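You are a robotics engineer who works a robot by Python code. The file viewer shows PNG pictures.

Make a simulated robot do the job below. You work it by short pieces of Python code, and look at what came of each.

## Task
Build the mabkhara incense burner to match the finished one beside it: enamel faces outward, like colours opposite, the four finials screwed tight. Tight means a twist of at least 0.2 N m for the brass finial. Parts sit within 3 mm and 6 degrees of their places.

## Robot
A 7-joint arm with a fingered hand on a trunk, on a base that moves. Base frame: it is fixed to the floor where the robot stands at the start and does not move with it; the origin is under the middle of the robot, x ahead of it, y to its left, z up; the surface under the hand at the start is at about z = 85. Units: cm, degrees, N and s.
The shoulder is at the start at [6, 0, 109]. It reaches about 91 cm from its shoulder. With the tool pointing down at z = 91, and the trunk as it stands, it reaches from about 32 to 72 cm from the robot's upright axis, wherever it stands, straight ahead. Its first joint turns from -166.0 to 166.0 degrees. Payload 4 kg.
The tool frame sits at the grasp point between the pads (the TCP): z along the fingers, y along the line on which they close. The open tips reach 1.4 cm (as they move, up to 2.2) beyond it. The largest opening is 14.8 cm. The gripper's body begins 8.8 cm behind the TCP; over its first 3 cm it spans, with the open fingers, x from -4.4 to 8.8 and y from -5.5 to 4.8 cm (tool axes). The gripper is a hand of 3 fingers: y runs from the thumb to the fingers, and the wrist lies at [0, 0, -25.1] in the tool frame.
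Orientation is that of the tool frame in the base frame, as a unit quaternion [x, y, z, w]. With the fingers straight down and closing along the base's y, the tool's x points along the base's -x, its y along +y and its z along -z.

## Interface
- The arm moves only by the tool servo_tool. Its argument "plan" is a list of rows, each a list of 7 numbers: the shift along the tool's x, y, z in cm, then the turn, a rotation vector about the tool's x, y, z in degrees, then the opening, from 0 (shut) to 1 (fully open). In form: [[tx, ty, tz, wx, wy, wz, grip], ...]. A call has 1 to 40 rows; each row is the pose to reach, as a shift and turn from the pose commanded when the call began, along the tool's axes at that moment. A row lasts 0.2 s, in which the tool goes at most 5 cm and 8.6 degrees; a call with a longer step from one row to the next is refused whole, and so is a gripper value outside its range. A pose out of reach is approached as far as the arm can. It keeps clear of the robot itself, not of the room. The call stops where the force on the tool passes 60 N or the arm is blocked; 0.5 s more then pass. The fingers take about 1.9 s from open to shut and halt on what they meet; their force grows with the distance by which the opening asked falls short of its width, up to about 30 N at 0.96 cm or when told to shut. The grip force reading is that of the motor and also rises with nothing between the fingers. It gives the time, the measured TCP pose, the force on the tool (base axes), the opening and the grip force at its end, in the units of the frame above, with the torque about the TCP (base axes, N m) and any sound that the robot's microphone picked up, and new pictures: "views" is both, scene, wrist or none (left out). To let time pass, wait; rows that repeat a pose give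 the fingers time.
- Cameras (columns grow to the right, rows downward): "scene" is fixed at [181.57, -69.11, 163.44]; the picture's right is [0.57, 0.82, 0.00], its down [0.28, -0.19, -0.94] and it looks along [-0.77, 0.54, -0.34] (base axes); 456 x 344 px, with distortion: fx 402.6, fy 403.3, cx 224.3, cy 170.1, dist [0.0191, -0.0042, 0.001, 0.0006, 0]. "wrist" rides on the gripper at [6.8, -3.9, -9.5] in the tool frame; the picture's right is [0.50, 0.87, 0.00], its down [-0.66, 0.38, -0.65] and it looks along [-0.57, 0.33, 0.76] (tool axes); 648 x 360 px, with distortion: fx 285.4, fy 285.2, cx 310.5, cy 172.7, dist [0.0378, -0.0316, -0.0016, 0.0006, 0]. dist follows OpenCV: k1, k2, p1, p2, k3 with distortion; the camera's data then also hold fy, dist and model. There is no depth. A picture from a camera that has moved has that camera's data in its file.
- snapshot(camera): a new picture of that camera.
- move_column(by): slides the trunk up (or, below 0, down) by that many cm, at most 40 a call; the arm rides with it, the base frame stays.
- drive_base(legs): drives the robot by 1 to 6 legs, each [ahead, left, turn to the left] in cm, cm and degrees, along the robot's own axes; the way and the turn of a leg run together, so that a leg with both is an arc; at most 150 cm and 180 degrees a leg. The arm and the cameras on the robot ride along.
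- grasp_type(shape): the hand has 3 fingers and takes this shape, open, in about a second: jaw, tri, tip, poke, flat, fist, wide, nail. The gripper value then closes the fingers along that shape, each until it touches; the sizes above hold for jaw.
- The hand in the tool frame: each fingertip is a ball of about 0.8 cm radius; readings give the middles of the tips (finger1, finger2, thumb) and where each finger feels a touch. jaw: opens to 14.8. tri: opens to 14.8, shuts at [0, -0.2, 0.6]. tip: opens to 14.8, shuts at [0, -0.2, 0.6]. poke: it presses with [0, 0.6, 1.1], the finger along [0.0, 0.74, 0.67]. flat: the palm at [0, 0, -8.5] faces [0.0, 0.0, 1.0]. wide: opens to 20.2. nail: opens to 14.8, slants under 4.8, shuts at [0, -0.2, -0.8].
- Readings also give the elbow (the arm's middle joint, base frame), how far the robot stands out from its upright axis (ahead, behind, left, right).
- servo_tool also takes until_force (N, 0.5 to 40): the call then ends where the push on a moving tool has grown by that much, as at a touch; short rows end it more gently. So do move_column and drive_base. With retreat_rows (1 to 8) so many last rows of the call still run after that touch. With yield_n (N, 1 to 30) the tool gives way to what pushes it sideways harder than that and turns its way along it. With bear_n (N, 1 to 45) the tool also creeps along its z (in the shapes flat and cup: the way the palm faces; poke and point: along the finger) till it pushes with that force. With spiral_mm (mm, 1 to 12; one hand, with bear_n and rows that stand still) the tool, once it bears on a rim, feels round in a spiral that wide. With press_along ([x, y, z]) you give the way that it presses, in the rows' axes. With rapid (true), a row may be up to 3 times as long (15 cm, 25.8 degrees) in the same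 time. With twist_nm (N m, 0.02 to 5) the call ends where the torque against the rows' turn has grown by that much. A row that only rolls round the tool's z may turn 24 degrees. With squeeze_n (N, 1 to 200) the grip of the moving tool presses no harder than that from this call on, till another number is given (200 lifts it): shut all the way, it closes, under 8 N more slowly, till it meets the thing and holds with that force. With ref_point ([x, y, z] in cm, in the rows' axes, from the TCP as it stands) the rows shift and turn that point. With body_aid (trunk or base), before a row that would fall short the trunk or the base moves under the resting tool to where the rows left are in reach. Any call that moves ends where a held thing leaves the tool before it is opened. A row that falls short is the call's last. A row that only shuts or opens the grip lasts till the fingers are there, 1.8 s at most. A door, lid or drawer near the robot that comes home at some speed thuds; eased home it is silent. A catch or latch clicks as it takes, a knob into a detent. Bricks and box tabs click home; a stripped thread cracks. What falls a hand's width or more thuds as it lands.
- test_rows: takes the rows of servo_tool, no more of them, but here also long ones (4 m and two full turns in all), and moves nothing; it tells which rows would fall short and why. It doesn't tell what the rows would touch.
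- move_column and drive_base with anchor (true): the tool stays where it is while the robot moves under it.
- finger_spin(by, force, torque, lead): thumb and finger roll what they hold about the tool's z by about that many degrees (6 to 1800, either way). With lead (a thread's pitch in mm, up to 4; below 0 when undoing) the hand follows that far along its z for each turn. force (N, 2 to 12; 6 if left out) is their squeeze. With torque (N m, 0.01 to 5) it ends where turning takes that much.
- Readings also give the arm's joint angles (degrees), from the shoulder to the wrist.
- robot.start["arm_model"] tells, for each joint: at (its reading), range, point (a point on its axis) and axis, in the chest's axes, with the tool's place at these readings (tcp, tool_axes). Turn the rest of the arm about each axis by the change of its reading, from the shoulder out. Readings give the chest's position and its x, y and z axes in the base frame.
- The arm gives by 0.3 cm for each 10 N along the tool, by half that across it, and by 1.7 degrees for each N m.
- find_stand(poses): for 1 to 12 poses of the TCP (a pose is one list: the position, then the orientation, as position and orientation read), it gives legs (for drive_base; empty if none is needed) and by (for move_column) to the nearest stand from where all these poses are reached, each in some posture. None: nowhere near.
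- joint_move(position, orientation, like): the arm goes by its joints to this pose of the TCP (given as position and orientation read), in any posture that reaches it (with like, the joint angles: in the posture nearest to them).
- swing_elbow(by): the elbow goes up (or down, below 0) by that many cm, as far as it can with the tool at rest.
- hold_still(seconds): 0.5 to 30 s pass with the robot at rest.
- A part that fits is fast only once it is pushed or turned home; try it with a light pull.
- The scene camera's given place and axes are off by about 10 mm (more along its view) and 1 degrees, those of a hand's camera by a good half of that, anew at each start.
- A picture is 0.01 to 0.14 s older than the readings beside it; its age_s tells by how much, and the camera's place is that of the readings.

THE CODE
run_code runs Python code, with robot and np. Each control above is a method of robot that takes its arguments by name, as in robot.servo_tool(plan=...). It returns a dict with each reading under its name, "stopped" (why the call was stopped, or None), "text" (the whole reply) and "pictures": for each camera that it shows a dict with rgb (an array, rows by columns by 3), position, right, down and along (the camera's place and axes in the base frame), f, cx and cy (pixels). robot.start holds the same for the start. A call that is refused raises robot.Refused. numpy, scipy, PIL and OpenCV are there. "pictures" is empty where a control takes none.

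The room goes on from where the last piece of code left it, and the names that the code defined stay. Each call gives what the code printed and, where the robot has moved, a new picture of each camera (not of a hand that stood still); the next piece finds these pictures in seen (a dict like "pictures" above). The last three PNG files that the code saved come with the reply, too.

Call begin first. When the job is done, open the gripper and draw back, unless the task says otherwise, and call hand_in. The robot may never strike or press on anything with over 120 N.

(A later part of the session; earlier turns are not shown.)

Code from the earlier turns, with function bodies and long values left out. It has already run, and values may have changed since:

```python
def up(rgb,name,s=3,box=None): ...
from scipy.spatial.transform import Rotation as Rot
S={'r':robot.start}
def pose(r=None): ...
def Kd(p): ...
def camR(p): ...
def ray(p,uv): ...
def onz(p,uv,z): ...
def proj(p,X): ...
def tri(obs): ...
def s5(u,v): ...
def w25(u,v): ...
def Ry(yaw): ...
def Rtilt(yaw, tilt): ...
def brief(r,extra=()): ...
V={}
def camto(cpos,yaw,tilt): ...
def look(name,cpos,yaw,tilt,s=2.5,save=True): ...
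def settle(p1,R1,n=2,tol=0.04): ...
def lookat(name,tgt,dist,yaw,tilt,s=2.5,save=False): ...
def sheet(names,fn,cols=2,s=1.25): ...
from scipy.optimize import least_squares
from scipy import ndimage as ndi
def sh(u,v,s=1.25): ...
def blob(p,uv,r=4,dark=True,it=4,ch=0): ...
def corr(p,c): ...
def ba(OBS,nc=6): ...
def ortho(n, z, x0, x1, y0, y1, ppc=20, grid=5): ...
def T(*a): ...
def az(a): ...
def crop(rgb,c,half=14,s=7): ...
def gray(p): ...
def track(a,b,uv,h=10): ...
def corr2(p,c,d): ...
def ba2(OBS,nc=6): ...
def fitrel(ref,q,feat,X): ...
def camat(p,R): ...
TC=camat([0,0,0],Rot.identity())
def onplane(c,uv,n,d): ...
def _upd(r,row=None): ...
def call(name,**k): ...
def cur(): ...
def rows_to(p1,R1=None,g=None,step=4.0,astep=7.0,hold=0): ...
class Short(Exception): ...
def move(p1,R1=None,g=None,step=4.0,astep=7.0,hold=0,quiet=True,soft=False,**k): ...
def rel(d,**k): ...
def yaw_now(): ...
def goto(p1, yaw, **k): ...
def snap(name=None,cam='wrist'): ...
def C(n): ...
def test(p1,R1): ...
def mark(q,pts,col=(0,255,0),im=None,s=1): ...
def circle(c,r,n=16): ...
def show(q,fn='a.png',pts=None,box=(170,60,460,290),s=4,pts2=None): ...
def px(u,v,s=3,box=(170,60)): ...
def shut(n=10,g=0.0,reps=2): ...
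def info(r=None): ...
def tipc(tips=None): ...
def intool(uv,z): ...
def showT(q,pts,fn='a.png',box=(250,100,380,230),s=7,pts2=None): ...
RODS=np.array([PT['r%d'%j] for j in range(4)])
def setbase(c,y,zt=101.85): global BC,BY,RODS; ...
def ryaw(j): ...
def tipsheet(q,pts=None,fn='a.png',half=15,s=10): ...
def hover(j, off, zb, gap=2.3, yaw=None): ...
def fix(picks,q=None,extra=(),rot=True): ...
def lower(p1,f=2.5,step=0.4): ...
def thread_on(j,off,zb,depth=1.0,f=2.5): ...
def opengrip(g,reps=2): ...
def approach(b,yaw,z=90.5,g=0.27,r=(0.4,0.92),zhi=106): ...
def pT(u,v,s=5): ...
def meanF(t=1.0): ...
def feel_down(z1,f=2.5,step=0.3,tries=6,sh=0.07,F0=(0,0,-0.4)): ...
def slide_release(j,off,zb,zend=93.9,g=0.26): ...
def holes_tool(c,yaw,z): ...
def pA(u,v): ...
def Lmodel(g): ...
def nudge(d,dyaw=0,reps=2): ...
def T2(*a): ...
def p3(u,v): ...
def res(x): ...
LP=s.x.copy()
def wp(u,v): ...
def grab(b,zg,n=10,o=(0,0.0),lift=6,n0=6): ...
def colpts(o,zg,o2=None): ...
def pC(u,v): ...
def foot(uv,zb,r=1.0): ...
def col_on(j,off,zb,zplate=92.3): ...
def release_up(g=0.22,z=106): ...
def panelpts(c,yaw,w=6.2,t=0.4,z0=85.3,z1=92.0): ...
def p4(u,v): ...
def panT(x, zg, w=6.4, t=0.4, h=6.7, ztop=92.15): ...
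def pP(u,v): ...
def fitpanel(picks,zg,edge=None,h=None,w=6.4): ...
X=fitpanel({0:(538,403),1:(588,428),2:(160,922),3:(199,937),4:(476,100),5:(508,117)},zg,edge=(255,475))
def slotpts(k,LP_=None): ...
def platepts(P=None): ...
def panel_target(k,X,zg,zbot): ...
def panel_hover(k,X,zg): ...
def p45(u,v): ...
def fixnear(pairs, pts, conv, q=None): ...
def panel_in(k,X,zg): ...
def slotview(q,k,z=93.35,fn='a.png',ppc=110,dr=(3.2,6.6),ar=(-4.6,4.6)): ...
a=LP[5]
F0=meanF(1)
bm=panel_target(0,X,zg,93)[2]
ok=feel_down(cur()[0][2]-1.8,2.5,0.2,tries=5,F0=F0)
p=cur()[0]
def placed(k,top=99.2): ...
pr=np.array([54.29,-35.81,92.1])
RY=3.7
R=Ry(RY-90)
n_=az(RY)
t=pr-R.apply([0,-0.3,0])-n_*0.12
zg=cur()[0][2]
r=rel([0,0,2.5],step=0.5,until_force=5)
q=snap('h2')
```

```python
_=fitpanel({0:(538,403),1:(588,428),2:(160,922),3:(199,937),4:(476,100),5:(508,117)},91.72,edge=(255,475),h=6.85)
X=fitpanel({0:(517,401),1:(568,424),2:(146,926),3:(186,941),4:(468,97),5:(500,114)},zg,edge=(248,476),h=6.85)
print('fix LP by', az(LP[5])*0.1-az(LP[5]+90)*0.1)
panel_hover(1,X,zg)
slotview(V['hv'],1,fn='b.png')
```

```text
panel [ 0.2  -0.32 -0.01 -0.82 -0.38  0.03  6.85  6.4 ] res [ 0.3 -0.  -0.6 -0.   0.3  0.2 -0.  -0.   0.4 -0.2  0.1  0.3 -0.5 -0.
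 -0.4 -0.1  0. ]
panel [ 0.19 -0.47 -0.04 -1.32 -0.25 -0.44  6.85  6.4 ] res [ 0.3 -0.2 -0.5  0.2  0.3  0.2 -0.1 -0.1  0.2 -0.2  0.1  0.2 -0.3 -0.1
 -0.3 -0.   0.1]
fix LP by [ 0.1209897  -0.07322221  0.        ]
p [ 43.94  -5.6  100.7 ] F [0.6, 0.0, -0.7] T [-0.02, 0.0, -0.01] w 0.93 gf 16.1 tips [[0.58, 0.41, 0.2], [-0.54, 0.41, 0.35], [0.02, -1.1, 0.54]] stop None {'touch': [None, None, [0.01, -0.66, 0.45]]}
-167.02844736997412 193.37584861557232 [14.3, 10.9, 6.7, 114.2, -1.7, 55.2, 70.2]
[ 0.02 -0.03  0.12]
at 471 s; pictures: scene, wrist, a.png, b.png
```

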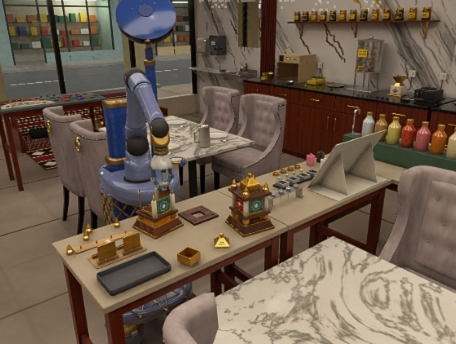

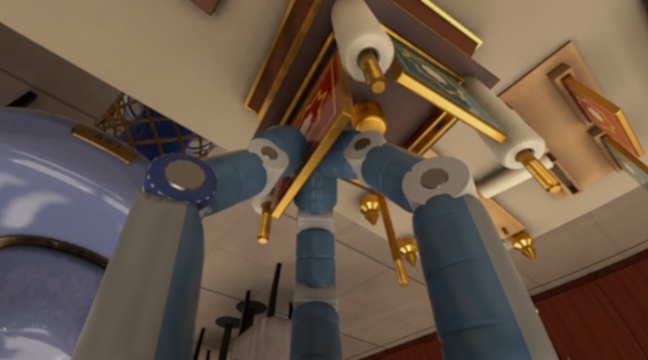

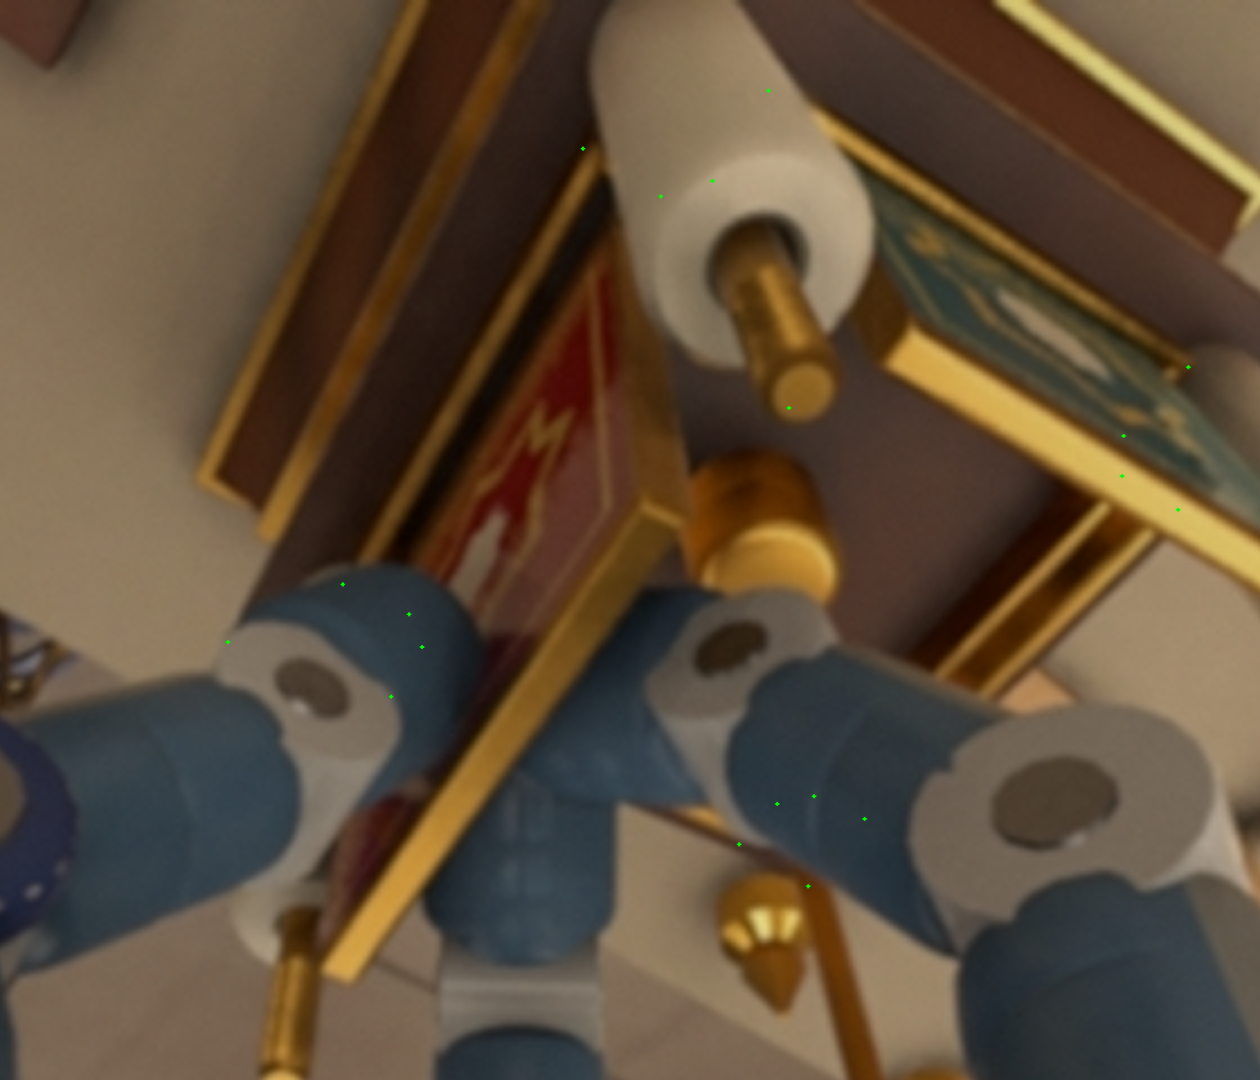

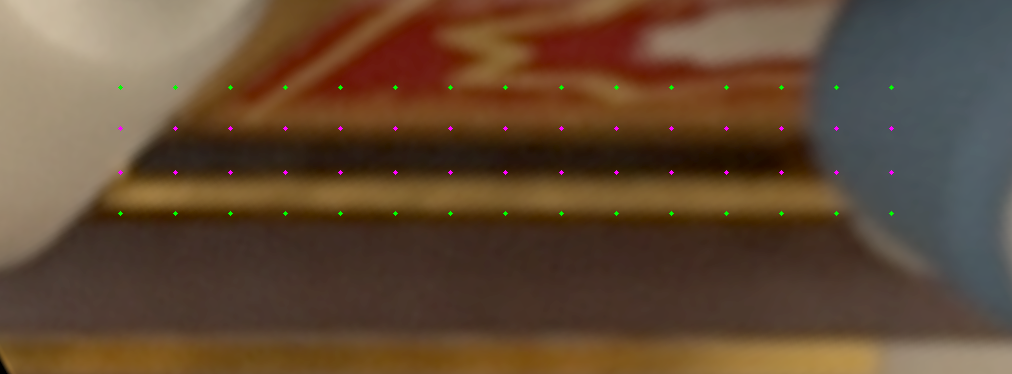

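```python
def panel_down(k,dout,dt):
    a=LP[5]+90*k
    nudge(az(a)*dout+az(a+90)*dt+[0,0,-0.3]); F0=meanF(1)
    bm=panel_target(k,X,zg,93)[2]
    ok=feel_down(91.9+bm[2],2.5,0.2,tries=4,F0=F0); zb=cur()[0][2]-bm[2]; print('bottom',zb,ok)
    q=snap('pin'); slotview(q,k); return zb
zb=panel_down(1,0.04,-0.03)
```

```text
stop z [43.93 -5.44 99.55] F [ 0.3   0.05 -0.03]
  stop z [43.97 -5.42 99.58] F [ 0.48  0.12 -0.11]
  stop z [43.91 -5.56 98.65] F [ 0.33 -0.32  0.86]
  stop z [43.94 -5.61 98.64] F [ 0.68 -0.08  1.78]
bottom 92.38170647673107 False
at 482 s; pictures: scene, wrist, a.png
```

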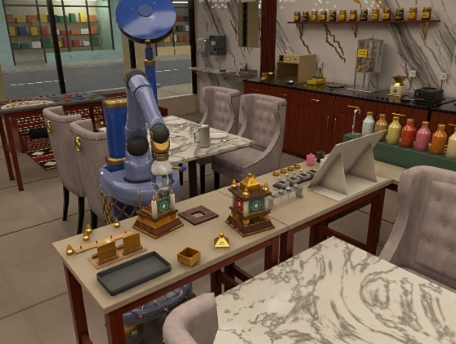

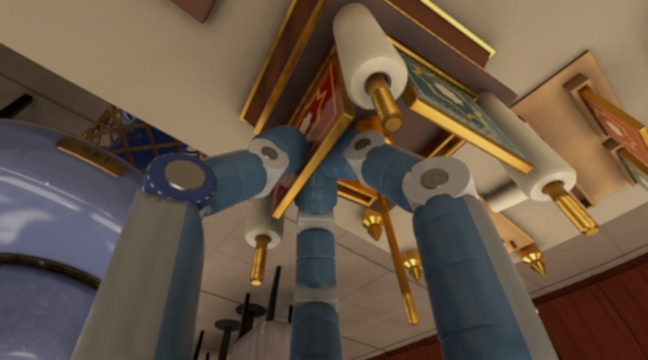

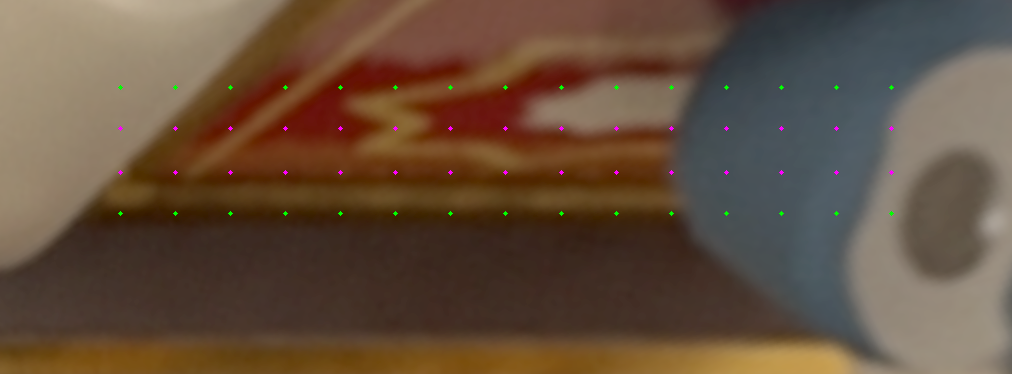

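```python
opengrip(0.2,3); info()
p=cur()[0]; r=move([p[0],p[1],104.5],None,step=1.0,until_force=4,hold=1)
q=snap('pr2'); show(q,'c.png',pts=np.r_[placed(0),placed(1)],box=(200,0,520,240),s=3)
rel([0,0,2]); goto([49,-31.4,106],-90+2,g=0.45); move([49,-32.5,97],None,hold=2); q=snap('y0')
ends=np.array([[46,-31.5,86.0],[53,-31.2,86.7]])
show(q,'a.png',pts=ends,box=(200,0,440,180),s=4)
rel([0,0,4]); goto([49,-31.4,101],2); move([49.5,-31.4,97],None,hold=2); q=snap('y1')
show(q,'b.png',pts=ends,box=(200,0,440,180),s=4)
```

```text
p [43.96 -5.58 98.69] F [-0.33, 0.14, 0.36] T [-0.02, 0.0, -0.02] w 2.87 gf 0.2 tips [[2.01, 1.12, 0.58], [-1.97, 1.12, 0.57], [0.01, -2.2, 0.66]] stop None {}
at 496 s; pictures: scene, wrist, c.png, a.png, b.png
```

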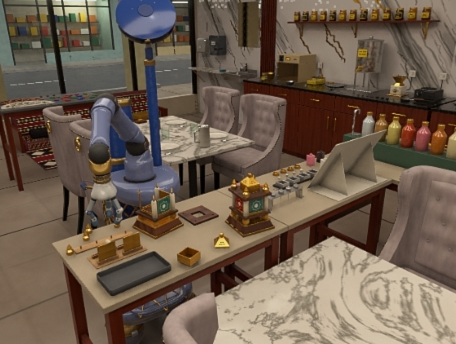

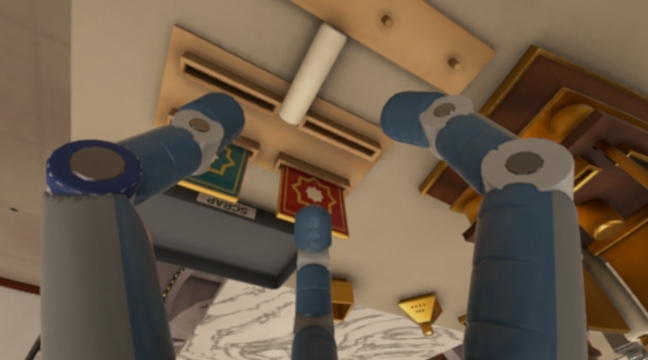

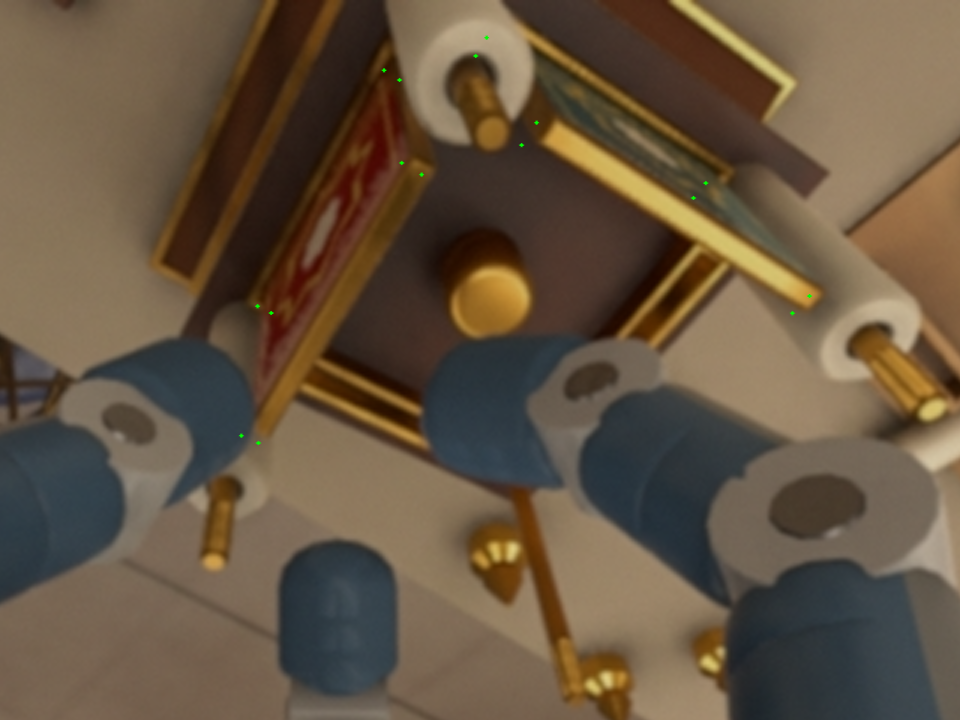

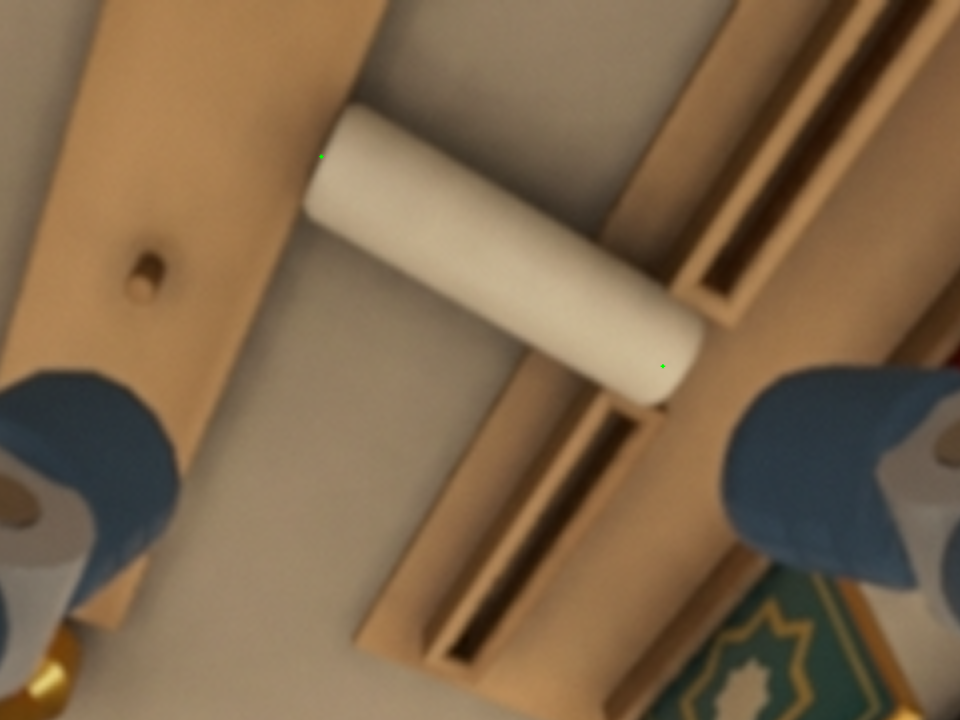

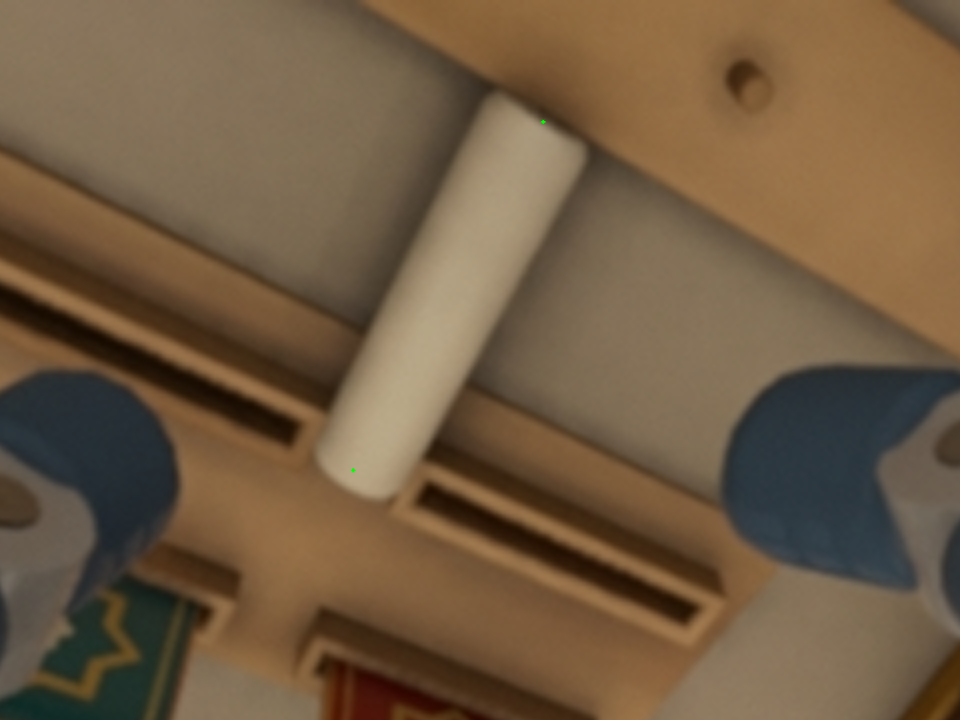

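```python
def p4y(u,v): return px(u,v,4,(200,0))
A,e=T2(('y0',p4y(332,155)),('y1',p4y(541,119))); print(A,e)
Bq,e=T2(('y0',p4y(678,365)),('y1',p4y(357,474))); print(Bq,e)
ax=(Bq-A)/np.linalg.norm(Bq-A); print(np.linalg.norm(Bq-A),ax)
xt=-ax; zt=np.array([0,0,-1.]); zt=zt-(zt@xt)*xt; zt/=np.linalg.norm(zt); yt=np.cross(zt,xt)
Rg=Rot.from_matrix(np.c_[xt,yt,zt])
gp=(A+Bq)/2-ax*0.65; tg=gp-Rg.apply([0,-0.7,0.6]); print(gp,tg)
move(tg-zt*6,Rg,g=0.285); move(tg-zt*3,Rg,hold=2,step=1); q=snap('y2'); info()
show(q,pts=[A,Bq,gp],pts2=[tg+Rg.apply(t) for t in S['r']['fingertips']],box=(190,20,440,240),s=4)
```

```text
[ 46.12 -31.48  85.63] [[-0.8, -0.7], [-0.7, 0.9]]
[ 53.2  -31.05  86.56] [[-0.8, -0.9], [-0.6, 0.9]]
7.153754259128565 [0.98969013 0.0601083  0.13000167]
[ 49.01670141 -31.30407039  86.01049891] [ 48.89640795 -30.61008651  86.60540718]
p [ 48.48 -30.69  89.63] F [0.17, 0.17, -0.38] T [-0.02, -0.05, 0.0] w 4.26 gf 0.1 tips [[2.48, 1.42, 0.6], [-2.53, 1.36, 0.56], [0.03, -2.9, 0.68]] stop None {}
at 498 s; pictures: scene, wrist, a.png
```

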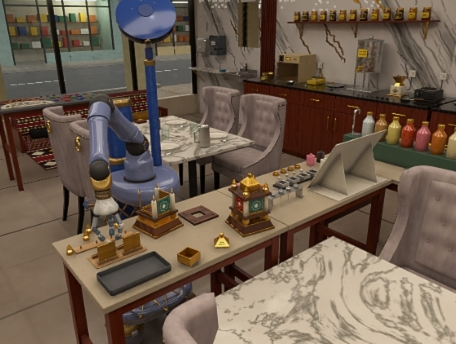

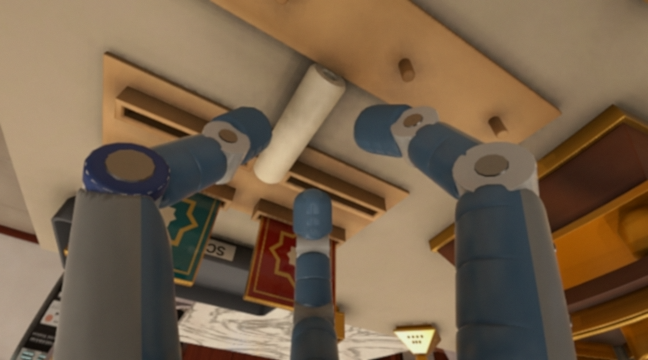

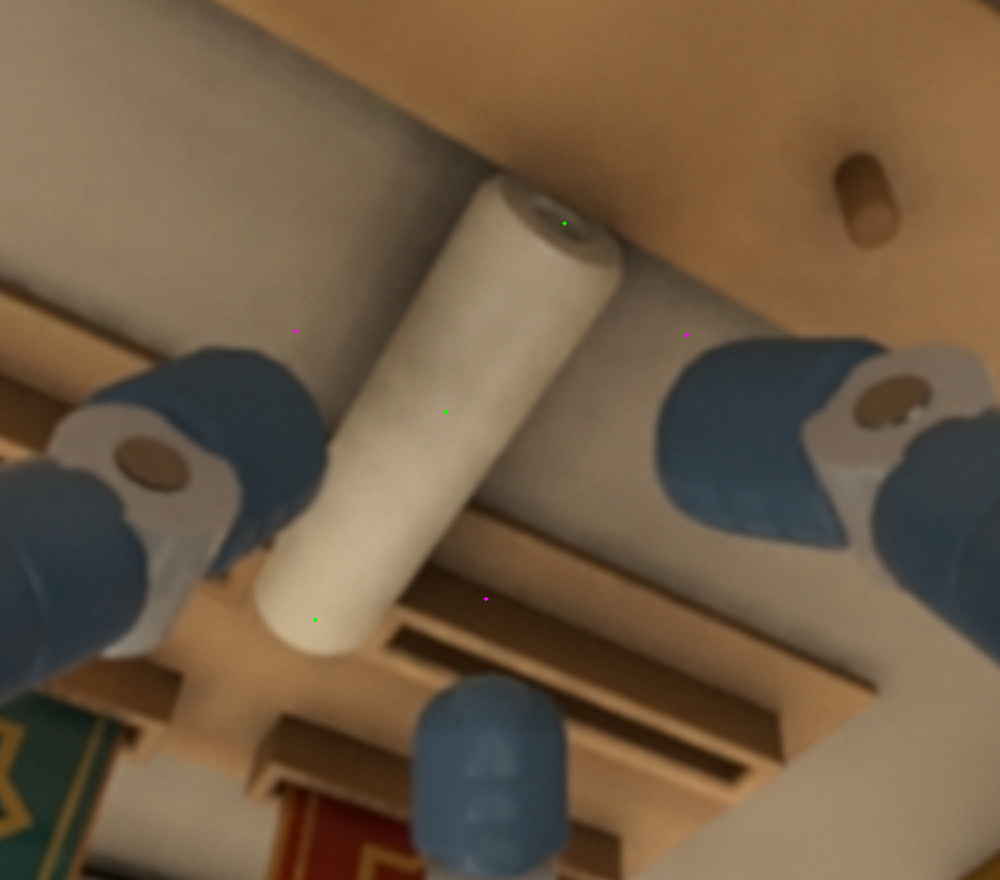

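```python
def p4z(u,v): return px(u,v,4,(190,20))
A2=onz(C('y2'),[p4z(559,219)],85.95)[0]; B2=onz(C('y2'),[p4z(310,612)],86.8)[0]; print(A2,B2,np.linalg.norm(A2-B2))
print(onz(C('y0'),[p4y(332,155)],85.95),onz(C('y1'),[p4y(541,119)],85.95),onz(C('y0'),[p4y(678,365)],86.8),onz(C('y1'),[p4y(357,474)],86.8))
gp=(A2+B2)/2-ax*0.55; tg=gp-Rg.apply([0,-0.7,0.6]); print(gp,tg)
move(tg-zt*2.2,None,hold=1)
r=move(tg,None,step=0.3,until_force=3); info()
if not r['stopped'] or np.linalg.norm(cur()[0]-tg)<0.3:
    shut(6,reps=5); info(); shut(16,reps=4); info(); snap('h0')
    r=move(cur()[0]-zt*2,None,step=0.4,until_force=5); info()
    rel([0,0,4],hold=2); info(); q=snap('h1'); show(q,box=(210,60,420,270),s=4)
```

```text
[ 45.97264549 -31.654391    85.95      ] [ 52.84380965 -31.26972834  86.8       ] 6.934216771218792
[[ 46.15503408 -31.40117207  85.95      ]] [[ 45.99484922 -31.53509582  85.95      ]] [[ 53.19185338 -31.01172832  86.8       ]] [[ 52.98543844 -31.10773143  86.8       ]]
[ 48.86389799 -31.49511924  86.30349908] [ 48.74360453 -30.80113535  86.89840735]
p [ 48.81 -30.68  87.23] F [1.0, 0.5, 1.5] T [0.04, 0.0, -0.02] w 4.23 gf 0.0 tips [[2.43, 1.43, 0.62], [-2.53, 1.36, 0.56], [0.03, -2.9, 0.68]] stop stopped in row 8: the force on the tool changed by as much as was asked; the commanded pose now lies on the row's line, as far along as the tool got {'touch': [[2.89, 1.19, 1.18], None, None]}
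at 501 s; pictures: scene, wrist
```

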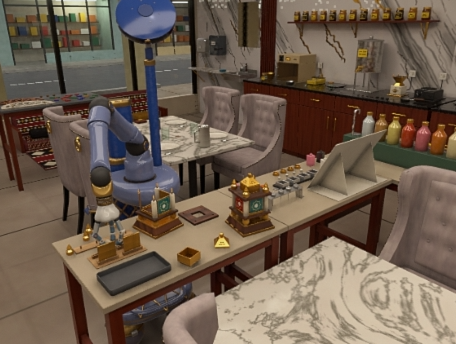

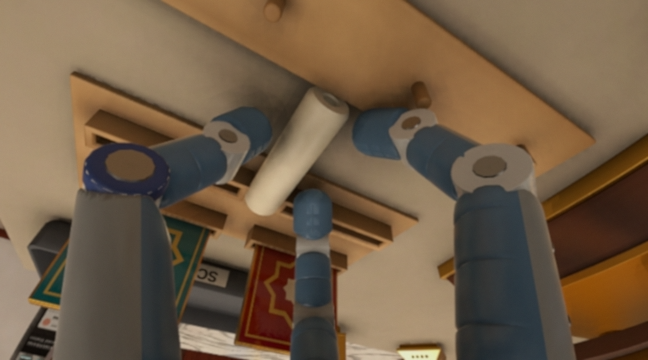

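```python
nudge(-zt*0.15+ax*0.2); opengrip(0.25,2); info()
tg2=tg+ax*0.2
r=move(cur()[0]+zt*((tg2-cur()[0])@zt),None,step=0.15,until_force=3); info(); d=(tg2-cur()[0])@zt; print(d)
if d<0.2:
    if r['stopped']: nudge(-zt*0.05)
    shut(6,reps=5); info(); shut(16,reps=4); info(); snap('h0')
    r=move(cur()[0]-zt*2,None,step=0.4,until_force=5); info()
    rel([0,0,4],hold=2); info(); q=snap('h1'); show(q,box=(210,60,420,270),s=4)
```

```text
p [ 48.88 -30.68  87.23] F [0.18, -0.28, 0.68] T [0.0, 0.0, -0.02] w 3.75 gf 0.0 tips [[2.49, 1.4, 0.65], [-2.53, 1.36, 0.56], [0.06, -2.9, 0.67]] stop None {}
p [ 48.86 -30.64  86.96] F [0.1, 0.3, 0.0] T [0.04, -0.01, 0.06] w 3.77 gf 0.0 tips [[2.26, 1.27, 0.53], [-2.32, 1.33, 0.57], [-0.01, -2.68, 0.64]] stop None {}
0.04214518090414334
p [ 48.82 -30.62  86.97] F [0.02, -0.32, 0.11] T [-0.01, -0.01, 0.01] w 2.32 gf 6.0 tips [[0.8, 0.82, 0.47], [-1.09, 0.85, 0.37], [-0.03, -2.25, 0.58]] stop None {'touch': [[0.77, 0.21, 0.4], [-1.09, 0.12, 0.36], [0.0, -1.72, 0.5]]}
p [ 48.81 -30.61  86.98] F [0.01, -0.45, 0.32] T [0.01, 0.02, 0.03] w 2.18 gf 15.9 tips [[0.47, 0.45, 0.35], [-0.59, 0.65, 0.27], [-0.05, -2.18, 0.58]] stop None {'touch': [[0.3, 0.36, 0.29], None, [0.02, -1.69, 0.51]]}
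p [ 48.57 -30.63  88.95] F [-0.4, -0.6, -0.5] T [0.0, 0.01, -0.01] w 2.16 gf 15.8 tips [[0.73, 0.54, 0.45], [-0.48, 0.6, 0.0], [-0.05, -2.18, 0.58]] stop None {'touch': [[0.5, 0.22, 0.36], None, [0.05, -1.69, 0.52]]}
p [ 48.58 -30.63  92.93] F [-0.03, 0.12, -0.23] T [0.01, -0.03, -0.02] w 2.1 gf 15.8 tips [[0.79, 0.4, 0.55], [-0.44, 0.51, 0.15], [-0.05, -2.18, 0.58]] stop None {'touch': [[0.6, 0.08, 0.52], None, [0.08, -1.77, 0.53]]}
at 509 s; pictures: scene, wrist, a.png
```

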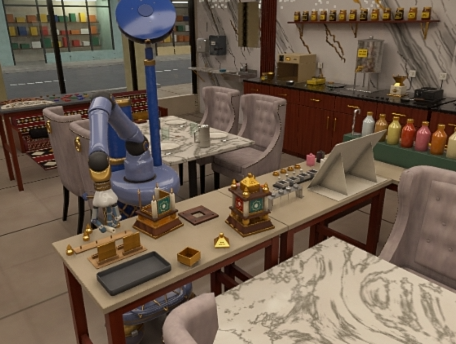

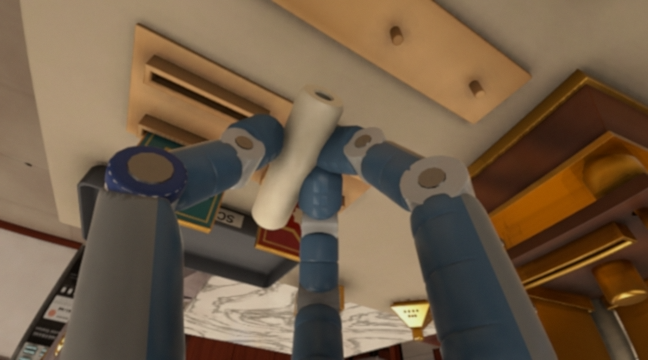

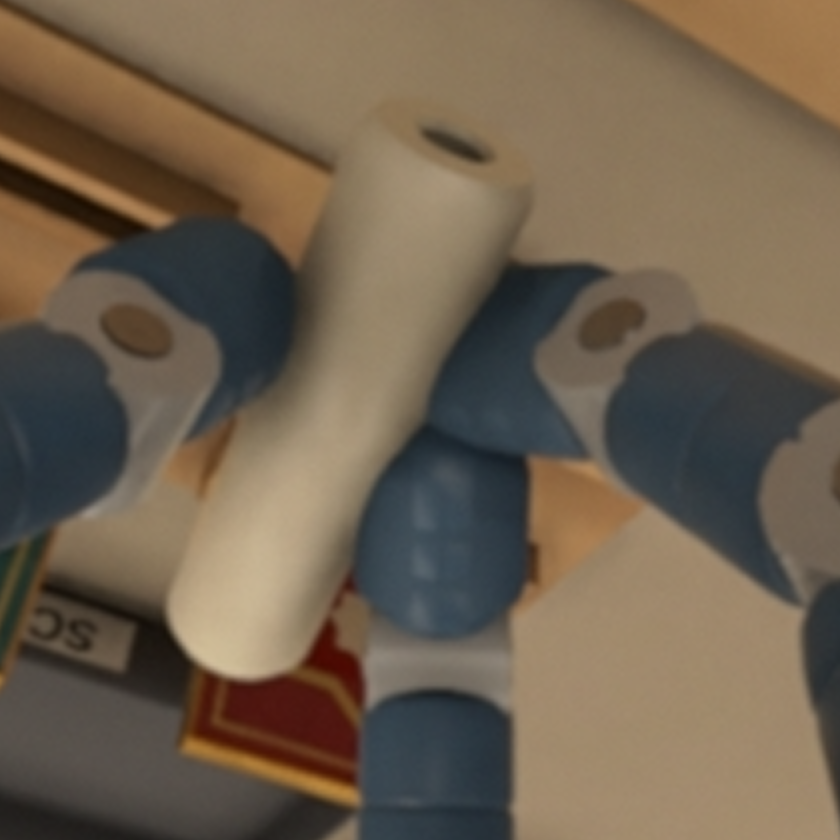

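```python
a=snap(); meanF(4); b_=snap('h2'); info()
print('drift px',track(a,b_,[(324,96),(256,218)]).round(1).tolist())
CL=7.15
def cyl(x):
    d=np.array([1,np.tan(np.radians(x[3])),np.tan(np.radians(x[4]))]); d/=np.linalg.norm(d); return x[:3],d
def fitcyl(side,Ac,rimA=(),rimB=(),x0=(-0.5,-0.8,0.6,0,0),ymid=None):
    o=TC['position']
    def res(x):
        c,d=cyl(x); r=[]
        for v in ray(TC,side):
            n=np.cross(v,d); r.append((abs((c-o)@n)/np.linalg.norm(n)-1.0)/0.02)
        r+=list((proj(TC,c+d*CL/2)[0]-Ac)/0.5)
        for pts,sg in((rimA,1),(rimB,-1)):
            if len(pts):
                e=c+sg*d*(CL/2-0.08); u=np.cross(d,[0,0,1]); u/=np.linalg.norm(u); w=np.cross(d,u); t=np.linspace(0,2*np.pi,720)
                U=proj(TC,e+0.99*(np.cos(t)[:,None]*u+np.sin(t)[:,None]*w)); m=U.mean(0)
                for p in pts:
                    j=np.argmin(np.linalg.norm(U-p,axis=1)); r.append(np.linalg.norm(U[j]-p)*np.sign(np.linalg.norm(p-m)-np.linalg.norm(U[j]-m))/0.5)
        if ymid is not None: r.append(((c+d*(-c[0]/d[0]))[1]-ymid)/0.08)
        return np.array(r)
    s=least_squares(res,x0,diff_step=1e-3,x_scale=[.1,.1,.1,1,1]); cov=np.linalg.inv(s.jac.T@s.jac)
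    print('cyl',s.x.round(2),'sd',np.sqrt(np.diag(cov)).round(2),'res',s.fun.round(1)); return s.x
def cylpts(x):
    c,d=cyl(x); u=np.cross(d,[0,0,1]); u/=np.linalg.norm(u); w=np.cross(d,u); t=np.linspace(0,2*np.pi,24)
    return np.concatenate([c+sg*d*CL/2+r*(np.cos(t)[:,None]*u+np.sin(t)[:,None]*w) for sg,r in((1,0.92),(-1,1.0),(1,0.4))])
def p4c(u,v): return np.array(px(u,v,4,(210,60)))
Xc=fitcyl([p4c(*a) for a in[(340,160),(318,218),(215,470),(180,565),(527,225),(507,262),(345,565),(322,612)]],p4c(456,144),[p4c(395,97),p4c(532,185)],[p4c(240,679),p4c(168,608),p4c(190,658)],ymid=-0.72)
showT(b_,cylpts(Xc),box=(210,60,420,270),s=4)
```

```text
p [ 48.53 -30.63  93.  ] F [-0.06, 0.11, -0.29] T [0.01, 0.01, 0.01] w 2.09 gf 15.7 tips [[0.92, 0.52, 0.53], [-0.32, 0.61, 0.1], [-0.05, -2.18, 0.58]] stop None {'touch': [[0.63, 0.1, 0.48], None, [-0.01, -1.72, 0.46]]}
drift px [[-1.2999999523162842, -1.5], [2.4000000953674316, 0.8999999761581421]]
cyl [-0.69 -0.69  0.8  -6.82  5.18] sd [0.03 0.02 0.06 0.22 0.77] res [ 0.1 -0.5  0.1 -2.   1.   0.6 -2.2 -1.5 -0.6  0.2  2.8 -2.9  1.1 -2.4
  1.2 -0.6]
at 513 s; pictures: scene, wrist, a.png
```

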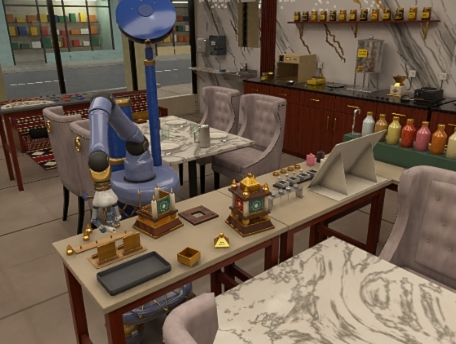

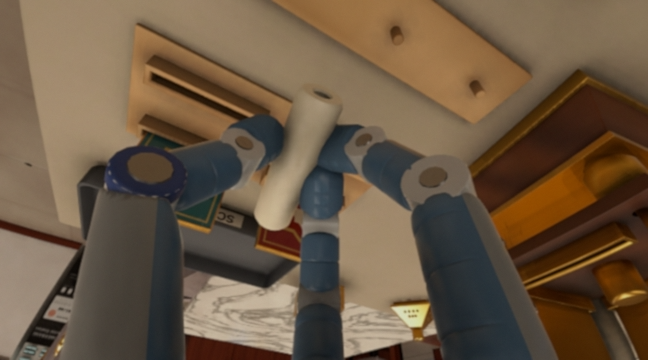

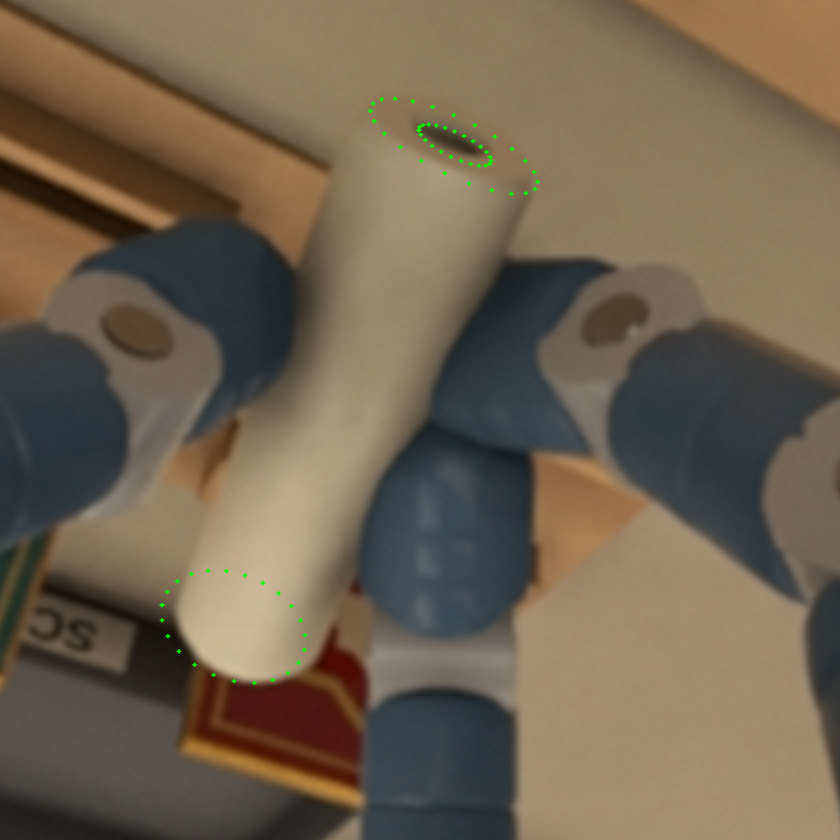

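```python
call('servo_tool',plan=[list(map(float,cur()[1].inv().apply([0,0,-3.5])))+[0,0,0,0.0]]*3,squeeze_n=7); info()
a=snap()
for i in range(4):
    meanF(3); b_=snap('h2'); print(S['r']['fingertips'],S['r']['touch'],S['r']['grip_force'],track(a,b_,[(324,96),(258,218)]).round(1).tolist())
show(b_,box=(210,60,420,270),s=4)
```

```text
p [ 48.53 -30.54  89.47] F [0.18, -0.35, -0.67] T [0.0, 0.01, -0.01] w 2.06 gf 7.1 tips [[0.8, 0.53, 0.49], [-0.55, 0.76, 0.21], [0.03, -2.28, 0.67]] stop None {'touch': [[0.73, 0.2, 0.52], [-0.38, 0.29, 0.22], [0.06, -1.71, 0.53]]}
[[0.8, 0.53, 0.49], [-0.55, 0.55, 0.13], [0.03, -2.28, 0.67]] [[0.58, 0.26, 0.54], [-0.54, 0.22, 0.24], [0.0, -1.69, 0.62]] 7.2 [[2.5999999046325684, 1.2999999523162842], [-3.700000047683716, 0.699999988079071]]
[[0.8, 0.53, 0.49], [-0.55, 0.55, 0.13], [0.03, -2.28, 0.67]] [[0.6, 0.24, 0.49], [-0.62, 0.22, 0.35], [-0.06, -1.66, 0.69]] 7.0 [[2.5, 1.2999999523162842], [-3.4000000953674316, 0.699999988079071]]
[[0.8, 0.53, 0.49], [-0.55, 0.55, 0.13], [0.03, -2.28, 0.67]] [[0.58, 0.14, 0.51], [-0.5, 0.21, 0.29], [-0.07, -1.72, 0.63]] 6.2 [[2.200000047683716, 1.2000000476837158], [-3.0, 0.800000011920929]]
[[0.8, 0.53, 0.49], [-0.55, 0.55, 0.13], [0.03, -2.28, 0.67]] [[0.61, 0.21, 0.54], [-0.51, 0.15, 0.27], [-0.04, -1.69, 0.55]] 7.2 [[2.9000000953674316, 1.2999999523162842], [-4.099999904632568, 0.699999988079071]]
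at 526 s; pictures: scene, wrist, a.png
```

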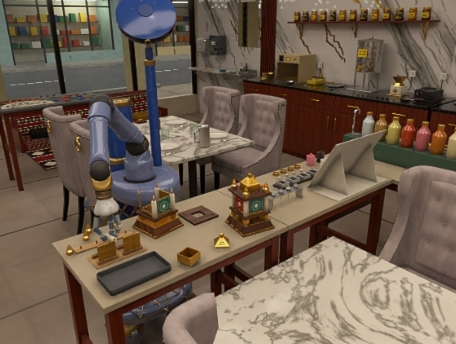

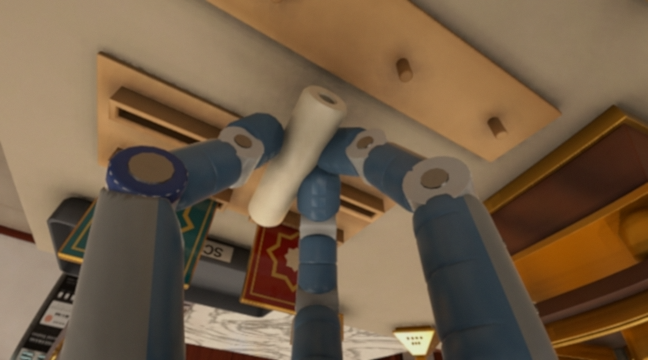

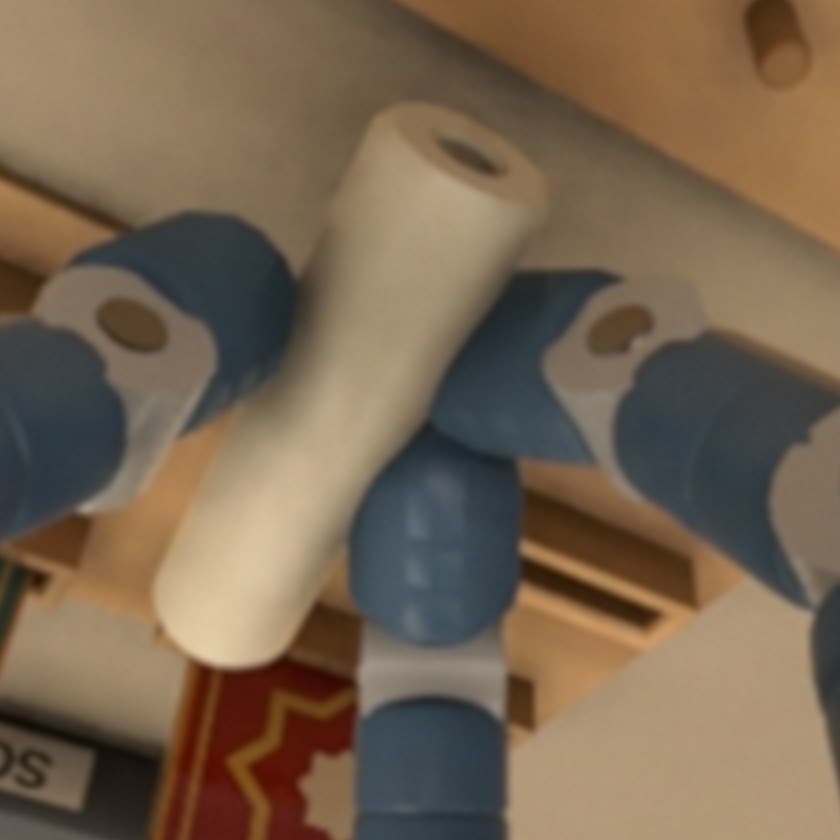

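```python
rel([0,0,8],step=2); move([47,-31,108],Ry(0),step=2); goto([44,-31,110],-125,step=2,astep=6); info(); print(S['r']['joint angles'])
def Rh(d): 
    z=az(d); x=np.array([0,0,1.]); return Rot.from_matrix(np.c_[x,np.cross(z,x),z])
def testpath(ps):
    p,R=cur(); rows=[list(map(float,np.r_[R.inv().apply(np.array(a)-p),(R.inv()*b).as_rotvec(degrees=True),0])) for a,b in ps]
    return robot.test_rows(plan=rows)['text']
for d in (20,35,50,65,80):
    t=RODS[0]-az(d)*0.6
    print(d,testpath([([t[0],t[1]-5,112],Ry(d-180)),([t[0],t[1]-5,112],Rh(d)),([t[0],t[1],108],Rh(d)),([t[0],t[1],98],Rh(d))]))
```

```text
p [ 44.05 -30.78 109.99] F [-0.3, -0.2, -1.2] T [-0.01, 0.0, 0.01] w 2.18 gf 6.6 tips [[0.78, 0.61, 0.52], [-0.55, 0.55, 0.13], [0.03, -2.28, 0.67]] stop None {'touch': [[0.56, 0.16, 0.49], [-0.53, 0.26, 0.28], [-0.01, -1.72, 0.51]]}
[41.3, 23.3, 3.1, 79.6, -0.9, 77.2, -3.7]
20 every row is in reach
fingertips at the last pose, as now bent (base frame): [[41.7, -15.9, 98.7], [41.3, -16.0, 97.3], [40.8, -13.1, 97.9]]
35 every row is in reach
fingertips at the last pose, as now bent (base frame): [[41.9, -15.8, 98.7], [41.5, -16.1, 97.3], [40.3, -13.4, 97.9]]
50 every row is in reach
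fingertips at the last pose, as now bent (base frame): [[42.0, -15.7, 98.7], [41.7, -16.0, 97.3], [39.8, -13.8, 97.9]]
65 every row is in reach
fingertips at the last pose, as now bent (base frame): [[42.1, -15.6, 98.7], [41.9, -16.0, 97.3], [39.5, -14.3, 97.9]]
80 every row is in reach
fingertips at the last pose, as now bent (base frame): [[42.2, -15.5, 98.7], [42.1, -15.9, 97.3], [39.3, -14.9, 97.9]]
at 534 s; pictures: scene, wrist
```

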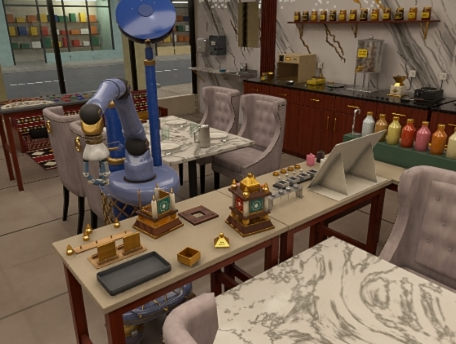

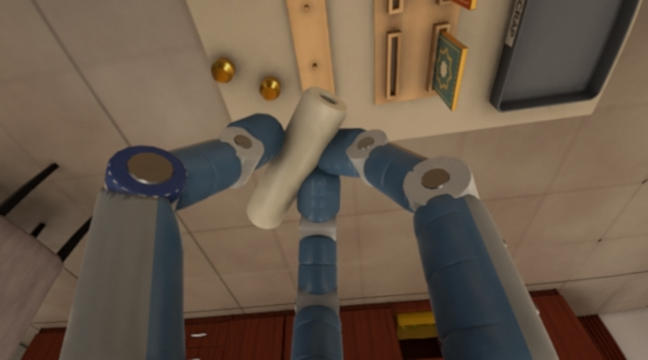

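```python
D=45
move([43,-21,113],Ry(D-180),step=2,astep=5)
move([43,-21,113],Rh(D),step=2,astep=4); info(); print(S['r']['joint angles'],S['r']['elbow'])
R=Rh(D); t=RODS[0]+[0,0,3.0]-R.apply([-4.3,-0.7,0.6]); print(t)
move(t+[0,0,2],R,step=1.5); move(t,R,step=1,hold=3); info()
q=snap('hv'); show(q,pts=RODS,box=(200,60,420,290),s=4.5)
```

```text
p [ 42.98 -20.92 113.12] F [0.4, -0.1, -0.4] T [-0.03, -0.04, 0.0] w 2.22 gf 7.7 tips [[0.78, 0.61, 0.52], [-0.55, 0.55, 0.13], [0.03, -2.28, 0.67]] stop None {'touch': [[0.62, 0.24, 0.49], [-0.44, 0.13, 0.41], [-0.07, -1.67, 0.54]]}
[68.9, 31.0, 6.6, 111.1, 73.8, 98.7, -52.9] [13.96, -18.93, 136.55]
[ 41.6240159  -16.10384428 109.15      ]
p [ 41.64 -16.04 109.15] F [0.03, 0.23, -0.6] T [-0.01, -0.02, 0.01] w 2.22 gf 6.8 tips [[0.78, 0.61, 0.52], [-0.61, 0.62, 0.01], [0.03, -2.28, 0.67]] stop None {'touch': [[0.65, 0.15, 0.58], [-0.39, 0.16, 0.34], [-0.03, -1.71, 0.57]]}
at 543 s; pictures: scene, wrist, a.png
```

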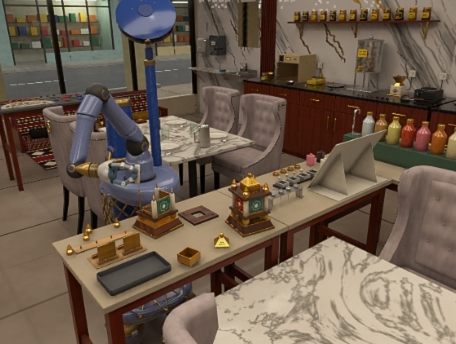

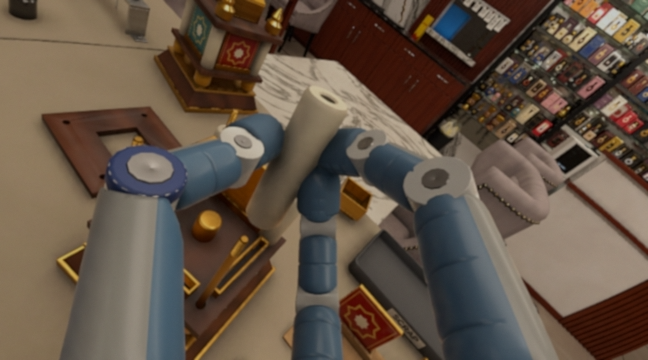

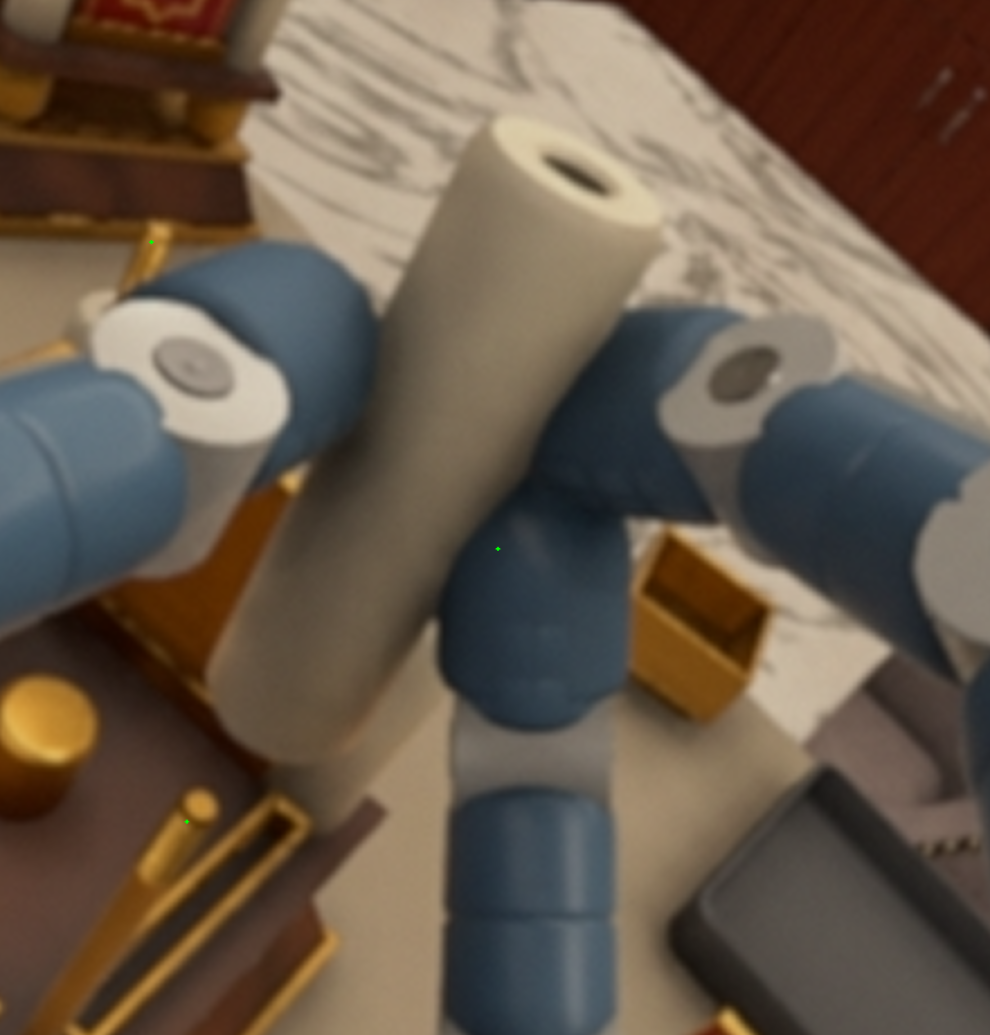

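```python
def p45c(u,v): return np.array(px(u,v,4.5,(200,60)))
def edge(rgb,uv,n,rng=1.6):
    n=np.array(n,float); n/=np.linalg.norm(n); tt=np.array([-n[1],n[0]]); s=np.arange(-rng-1,rng+1.01,0.1)
    pr=np.zeros((len(s),3))
    for k in(-1.5,-0.75,0,0.75,1.5):
        P=uv+s[:,None]*n+k*tt
        pr+=np.stack([ndi.map_coordinates(rgb[...,c].astype(float),[P[:,1],P[:,0]],order=3) for c in range(3)],1)
    g=np.linalg.norm(ndi.gaussian_filter1d(pr,3,axis=0,order=1),axis=1); g[np.abs(s)>rng]=0
    return uv+s[np.argmax(g)]*n
def fitcol(q,left,right,Ac,rimA,rimB,x0,conv=p45c):
    im=q['rgb']; nl=(0.88,0.47)
    side=[edge(im,conv(*a),nl) for a in left+right]
    cA=blob(q,conv(*Ac),9,it=2); cB=np.mean([conv(*a) for a in rimB],0)+[5,-9]
    rB=[edge(im,conv(*a),conv(*a)-cB) for a in rimB]; rA=[edge(im,conv(*a),conv(*a)-cA) for a in rimA]
    print('A',cA-conv(*Ac))
    return fitcyl(side,conv(*Ac),rA,rB,x0=x0,ymid=-0.76)
Xc=fitcol(q,[(470,145),(430,222),(395,290),(280,530),(240,602),(215,655)],[(652,258),(630,296),(425,625),(385,688)],(577,175),[],[(208,685),(228,732),(262,757)],(-0.6,-0.8,0.7,0,0))
c,d=cyl(Xc); print('bottom',c-d*CL/2,'axis world',cur()[1].apply(d))
showT(q,cylpts(Xc),box=(200,60,420,290),s=4)
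q['cs']=(1,1); q['pts']=[]; q['ct']=[]
print('rod0 by ray',onz(C(q),[p45c(201,805)],101.85),RODS[0],'rod2',onz(C(q),[p45c(160,230)],101.85),RODS[2])
up(snap(cam='scene')['rgb'],'b.png',10,(95,150,185,235))
```

```text
A [0.15508825 0.16321104]
cyl [-0.76 -0.72  0.81 -2.41  6.54] sd [0.04 0.02 0.06 0.24 0.77] res [ 0.5  0.1 -0.4  0.3 -0.1 -0.8  0.7 -0.5 -1.2 -1.  -0.6  0.1 -1.6  0.4
  1.   0.1]
bottom [-4.30425619 -0.57211091  0.39892299] axis world [0.0545622  0.10945465 0.99249315]
rod0 by ray [[ 41.87672108 -15.07250009 101.85      ]] [ 41.55330522 -15.18460547 101.85      ] rod2 [[ 48.79927845  -3.77203589 101.85      ]] [ 48.36024979  -4.09652603 101.85      ]
at 543 s; pictures: a.png, b.png
```

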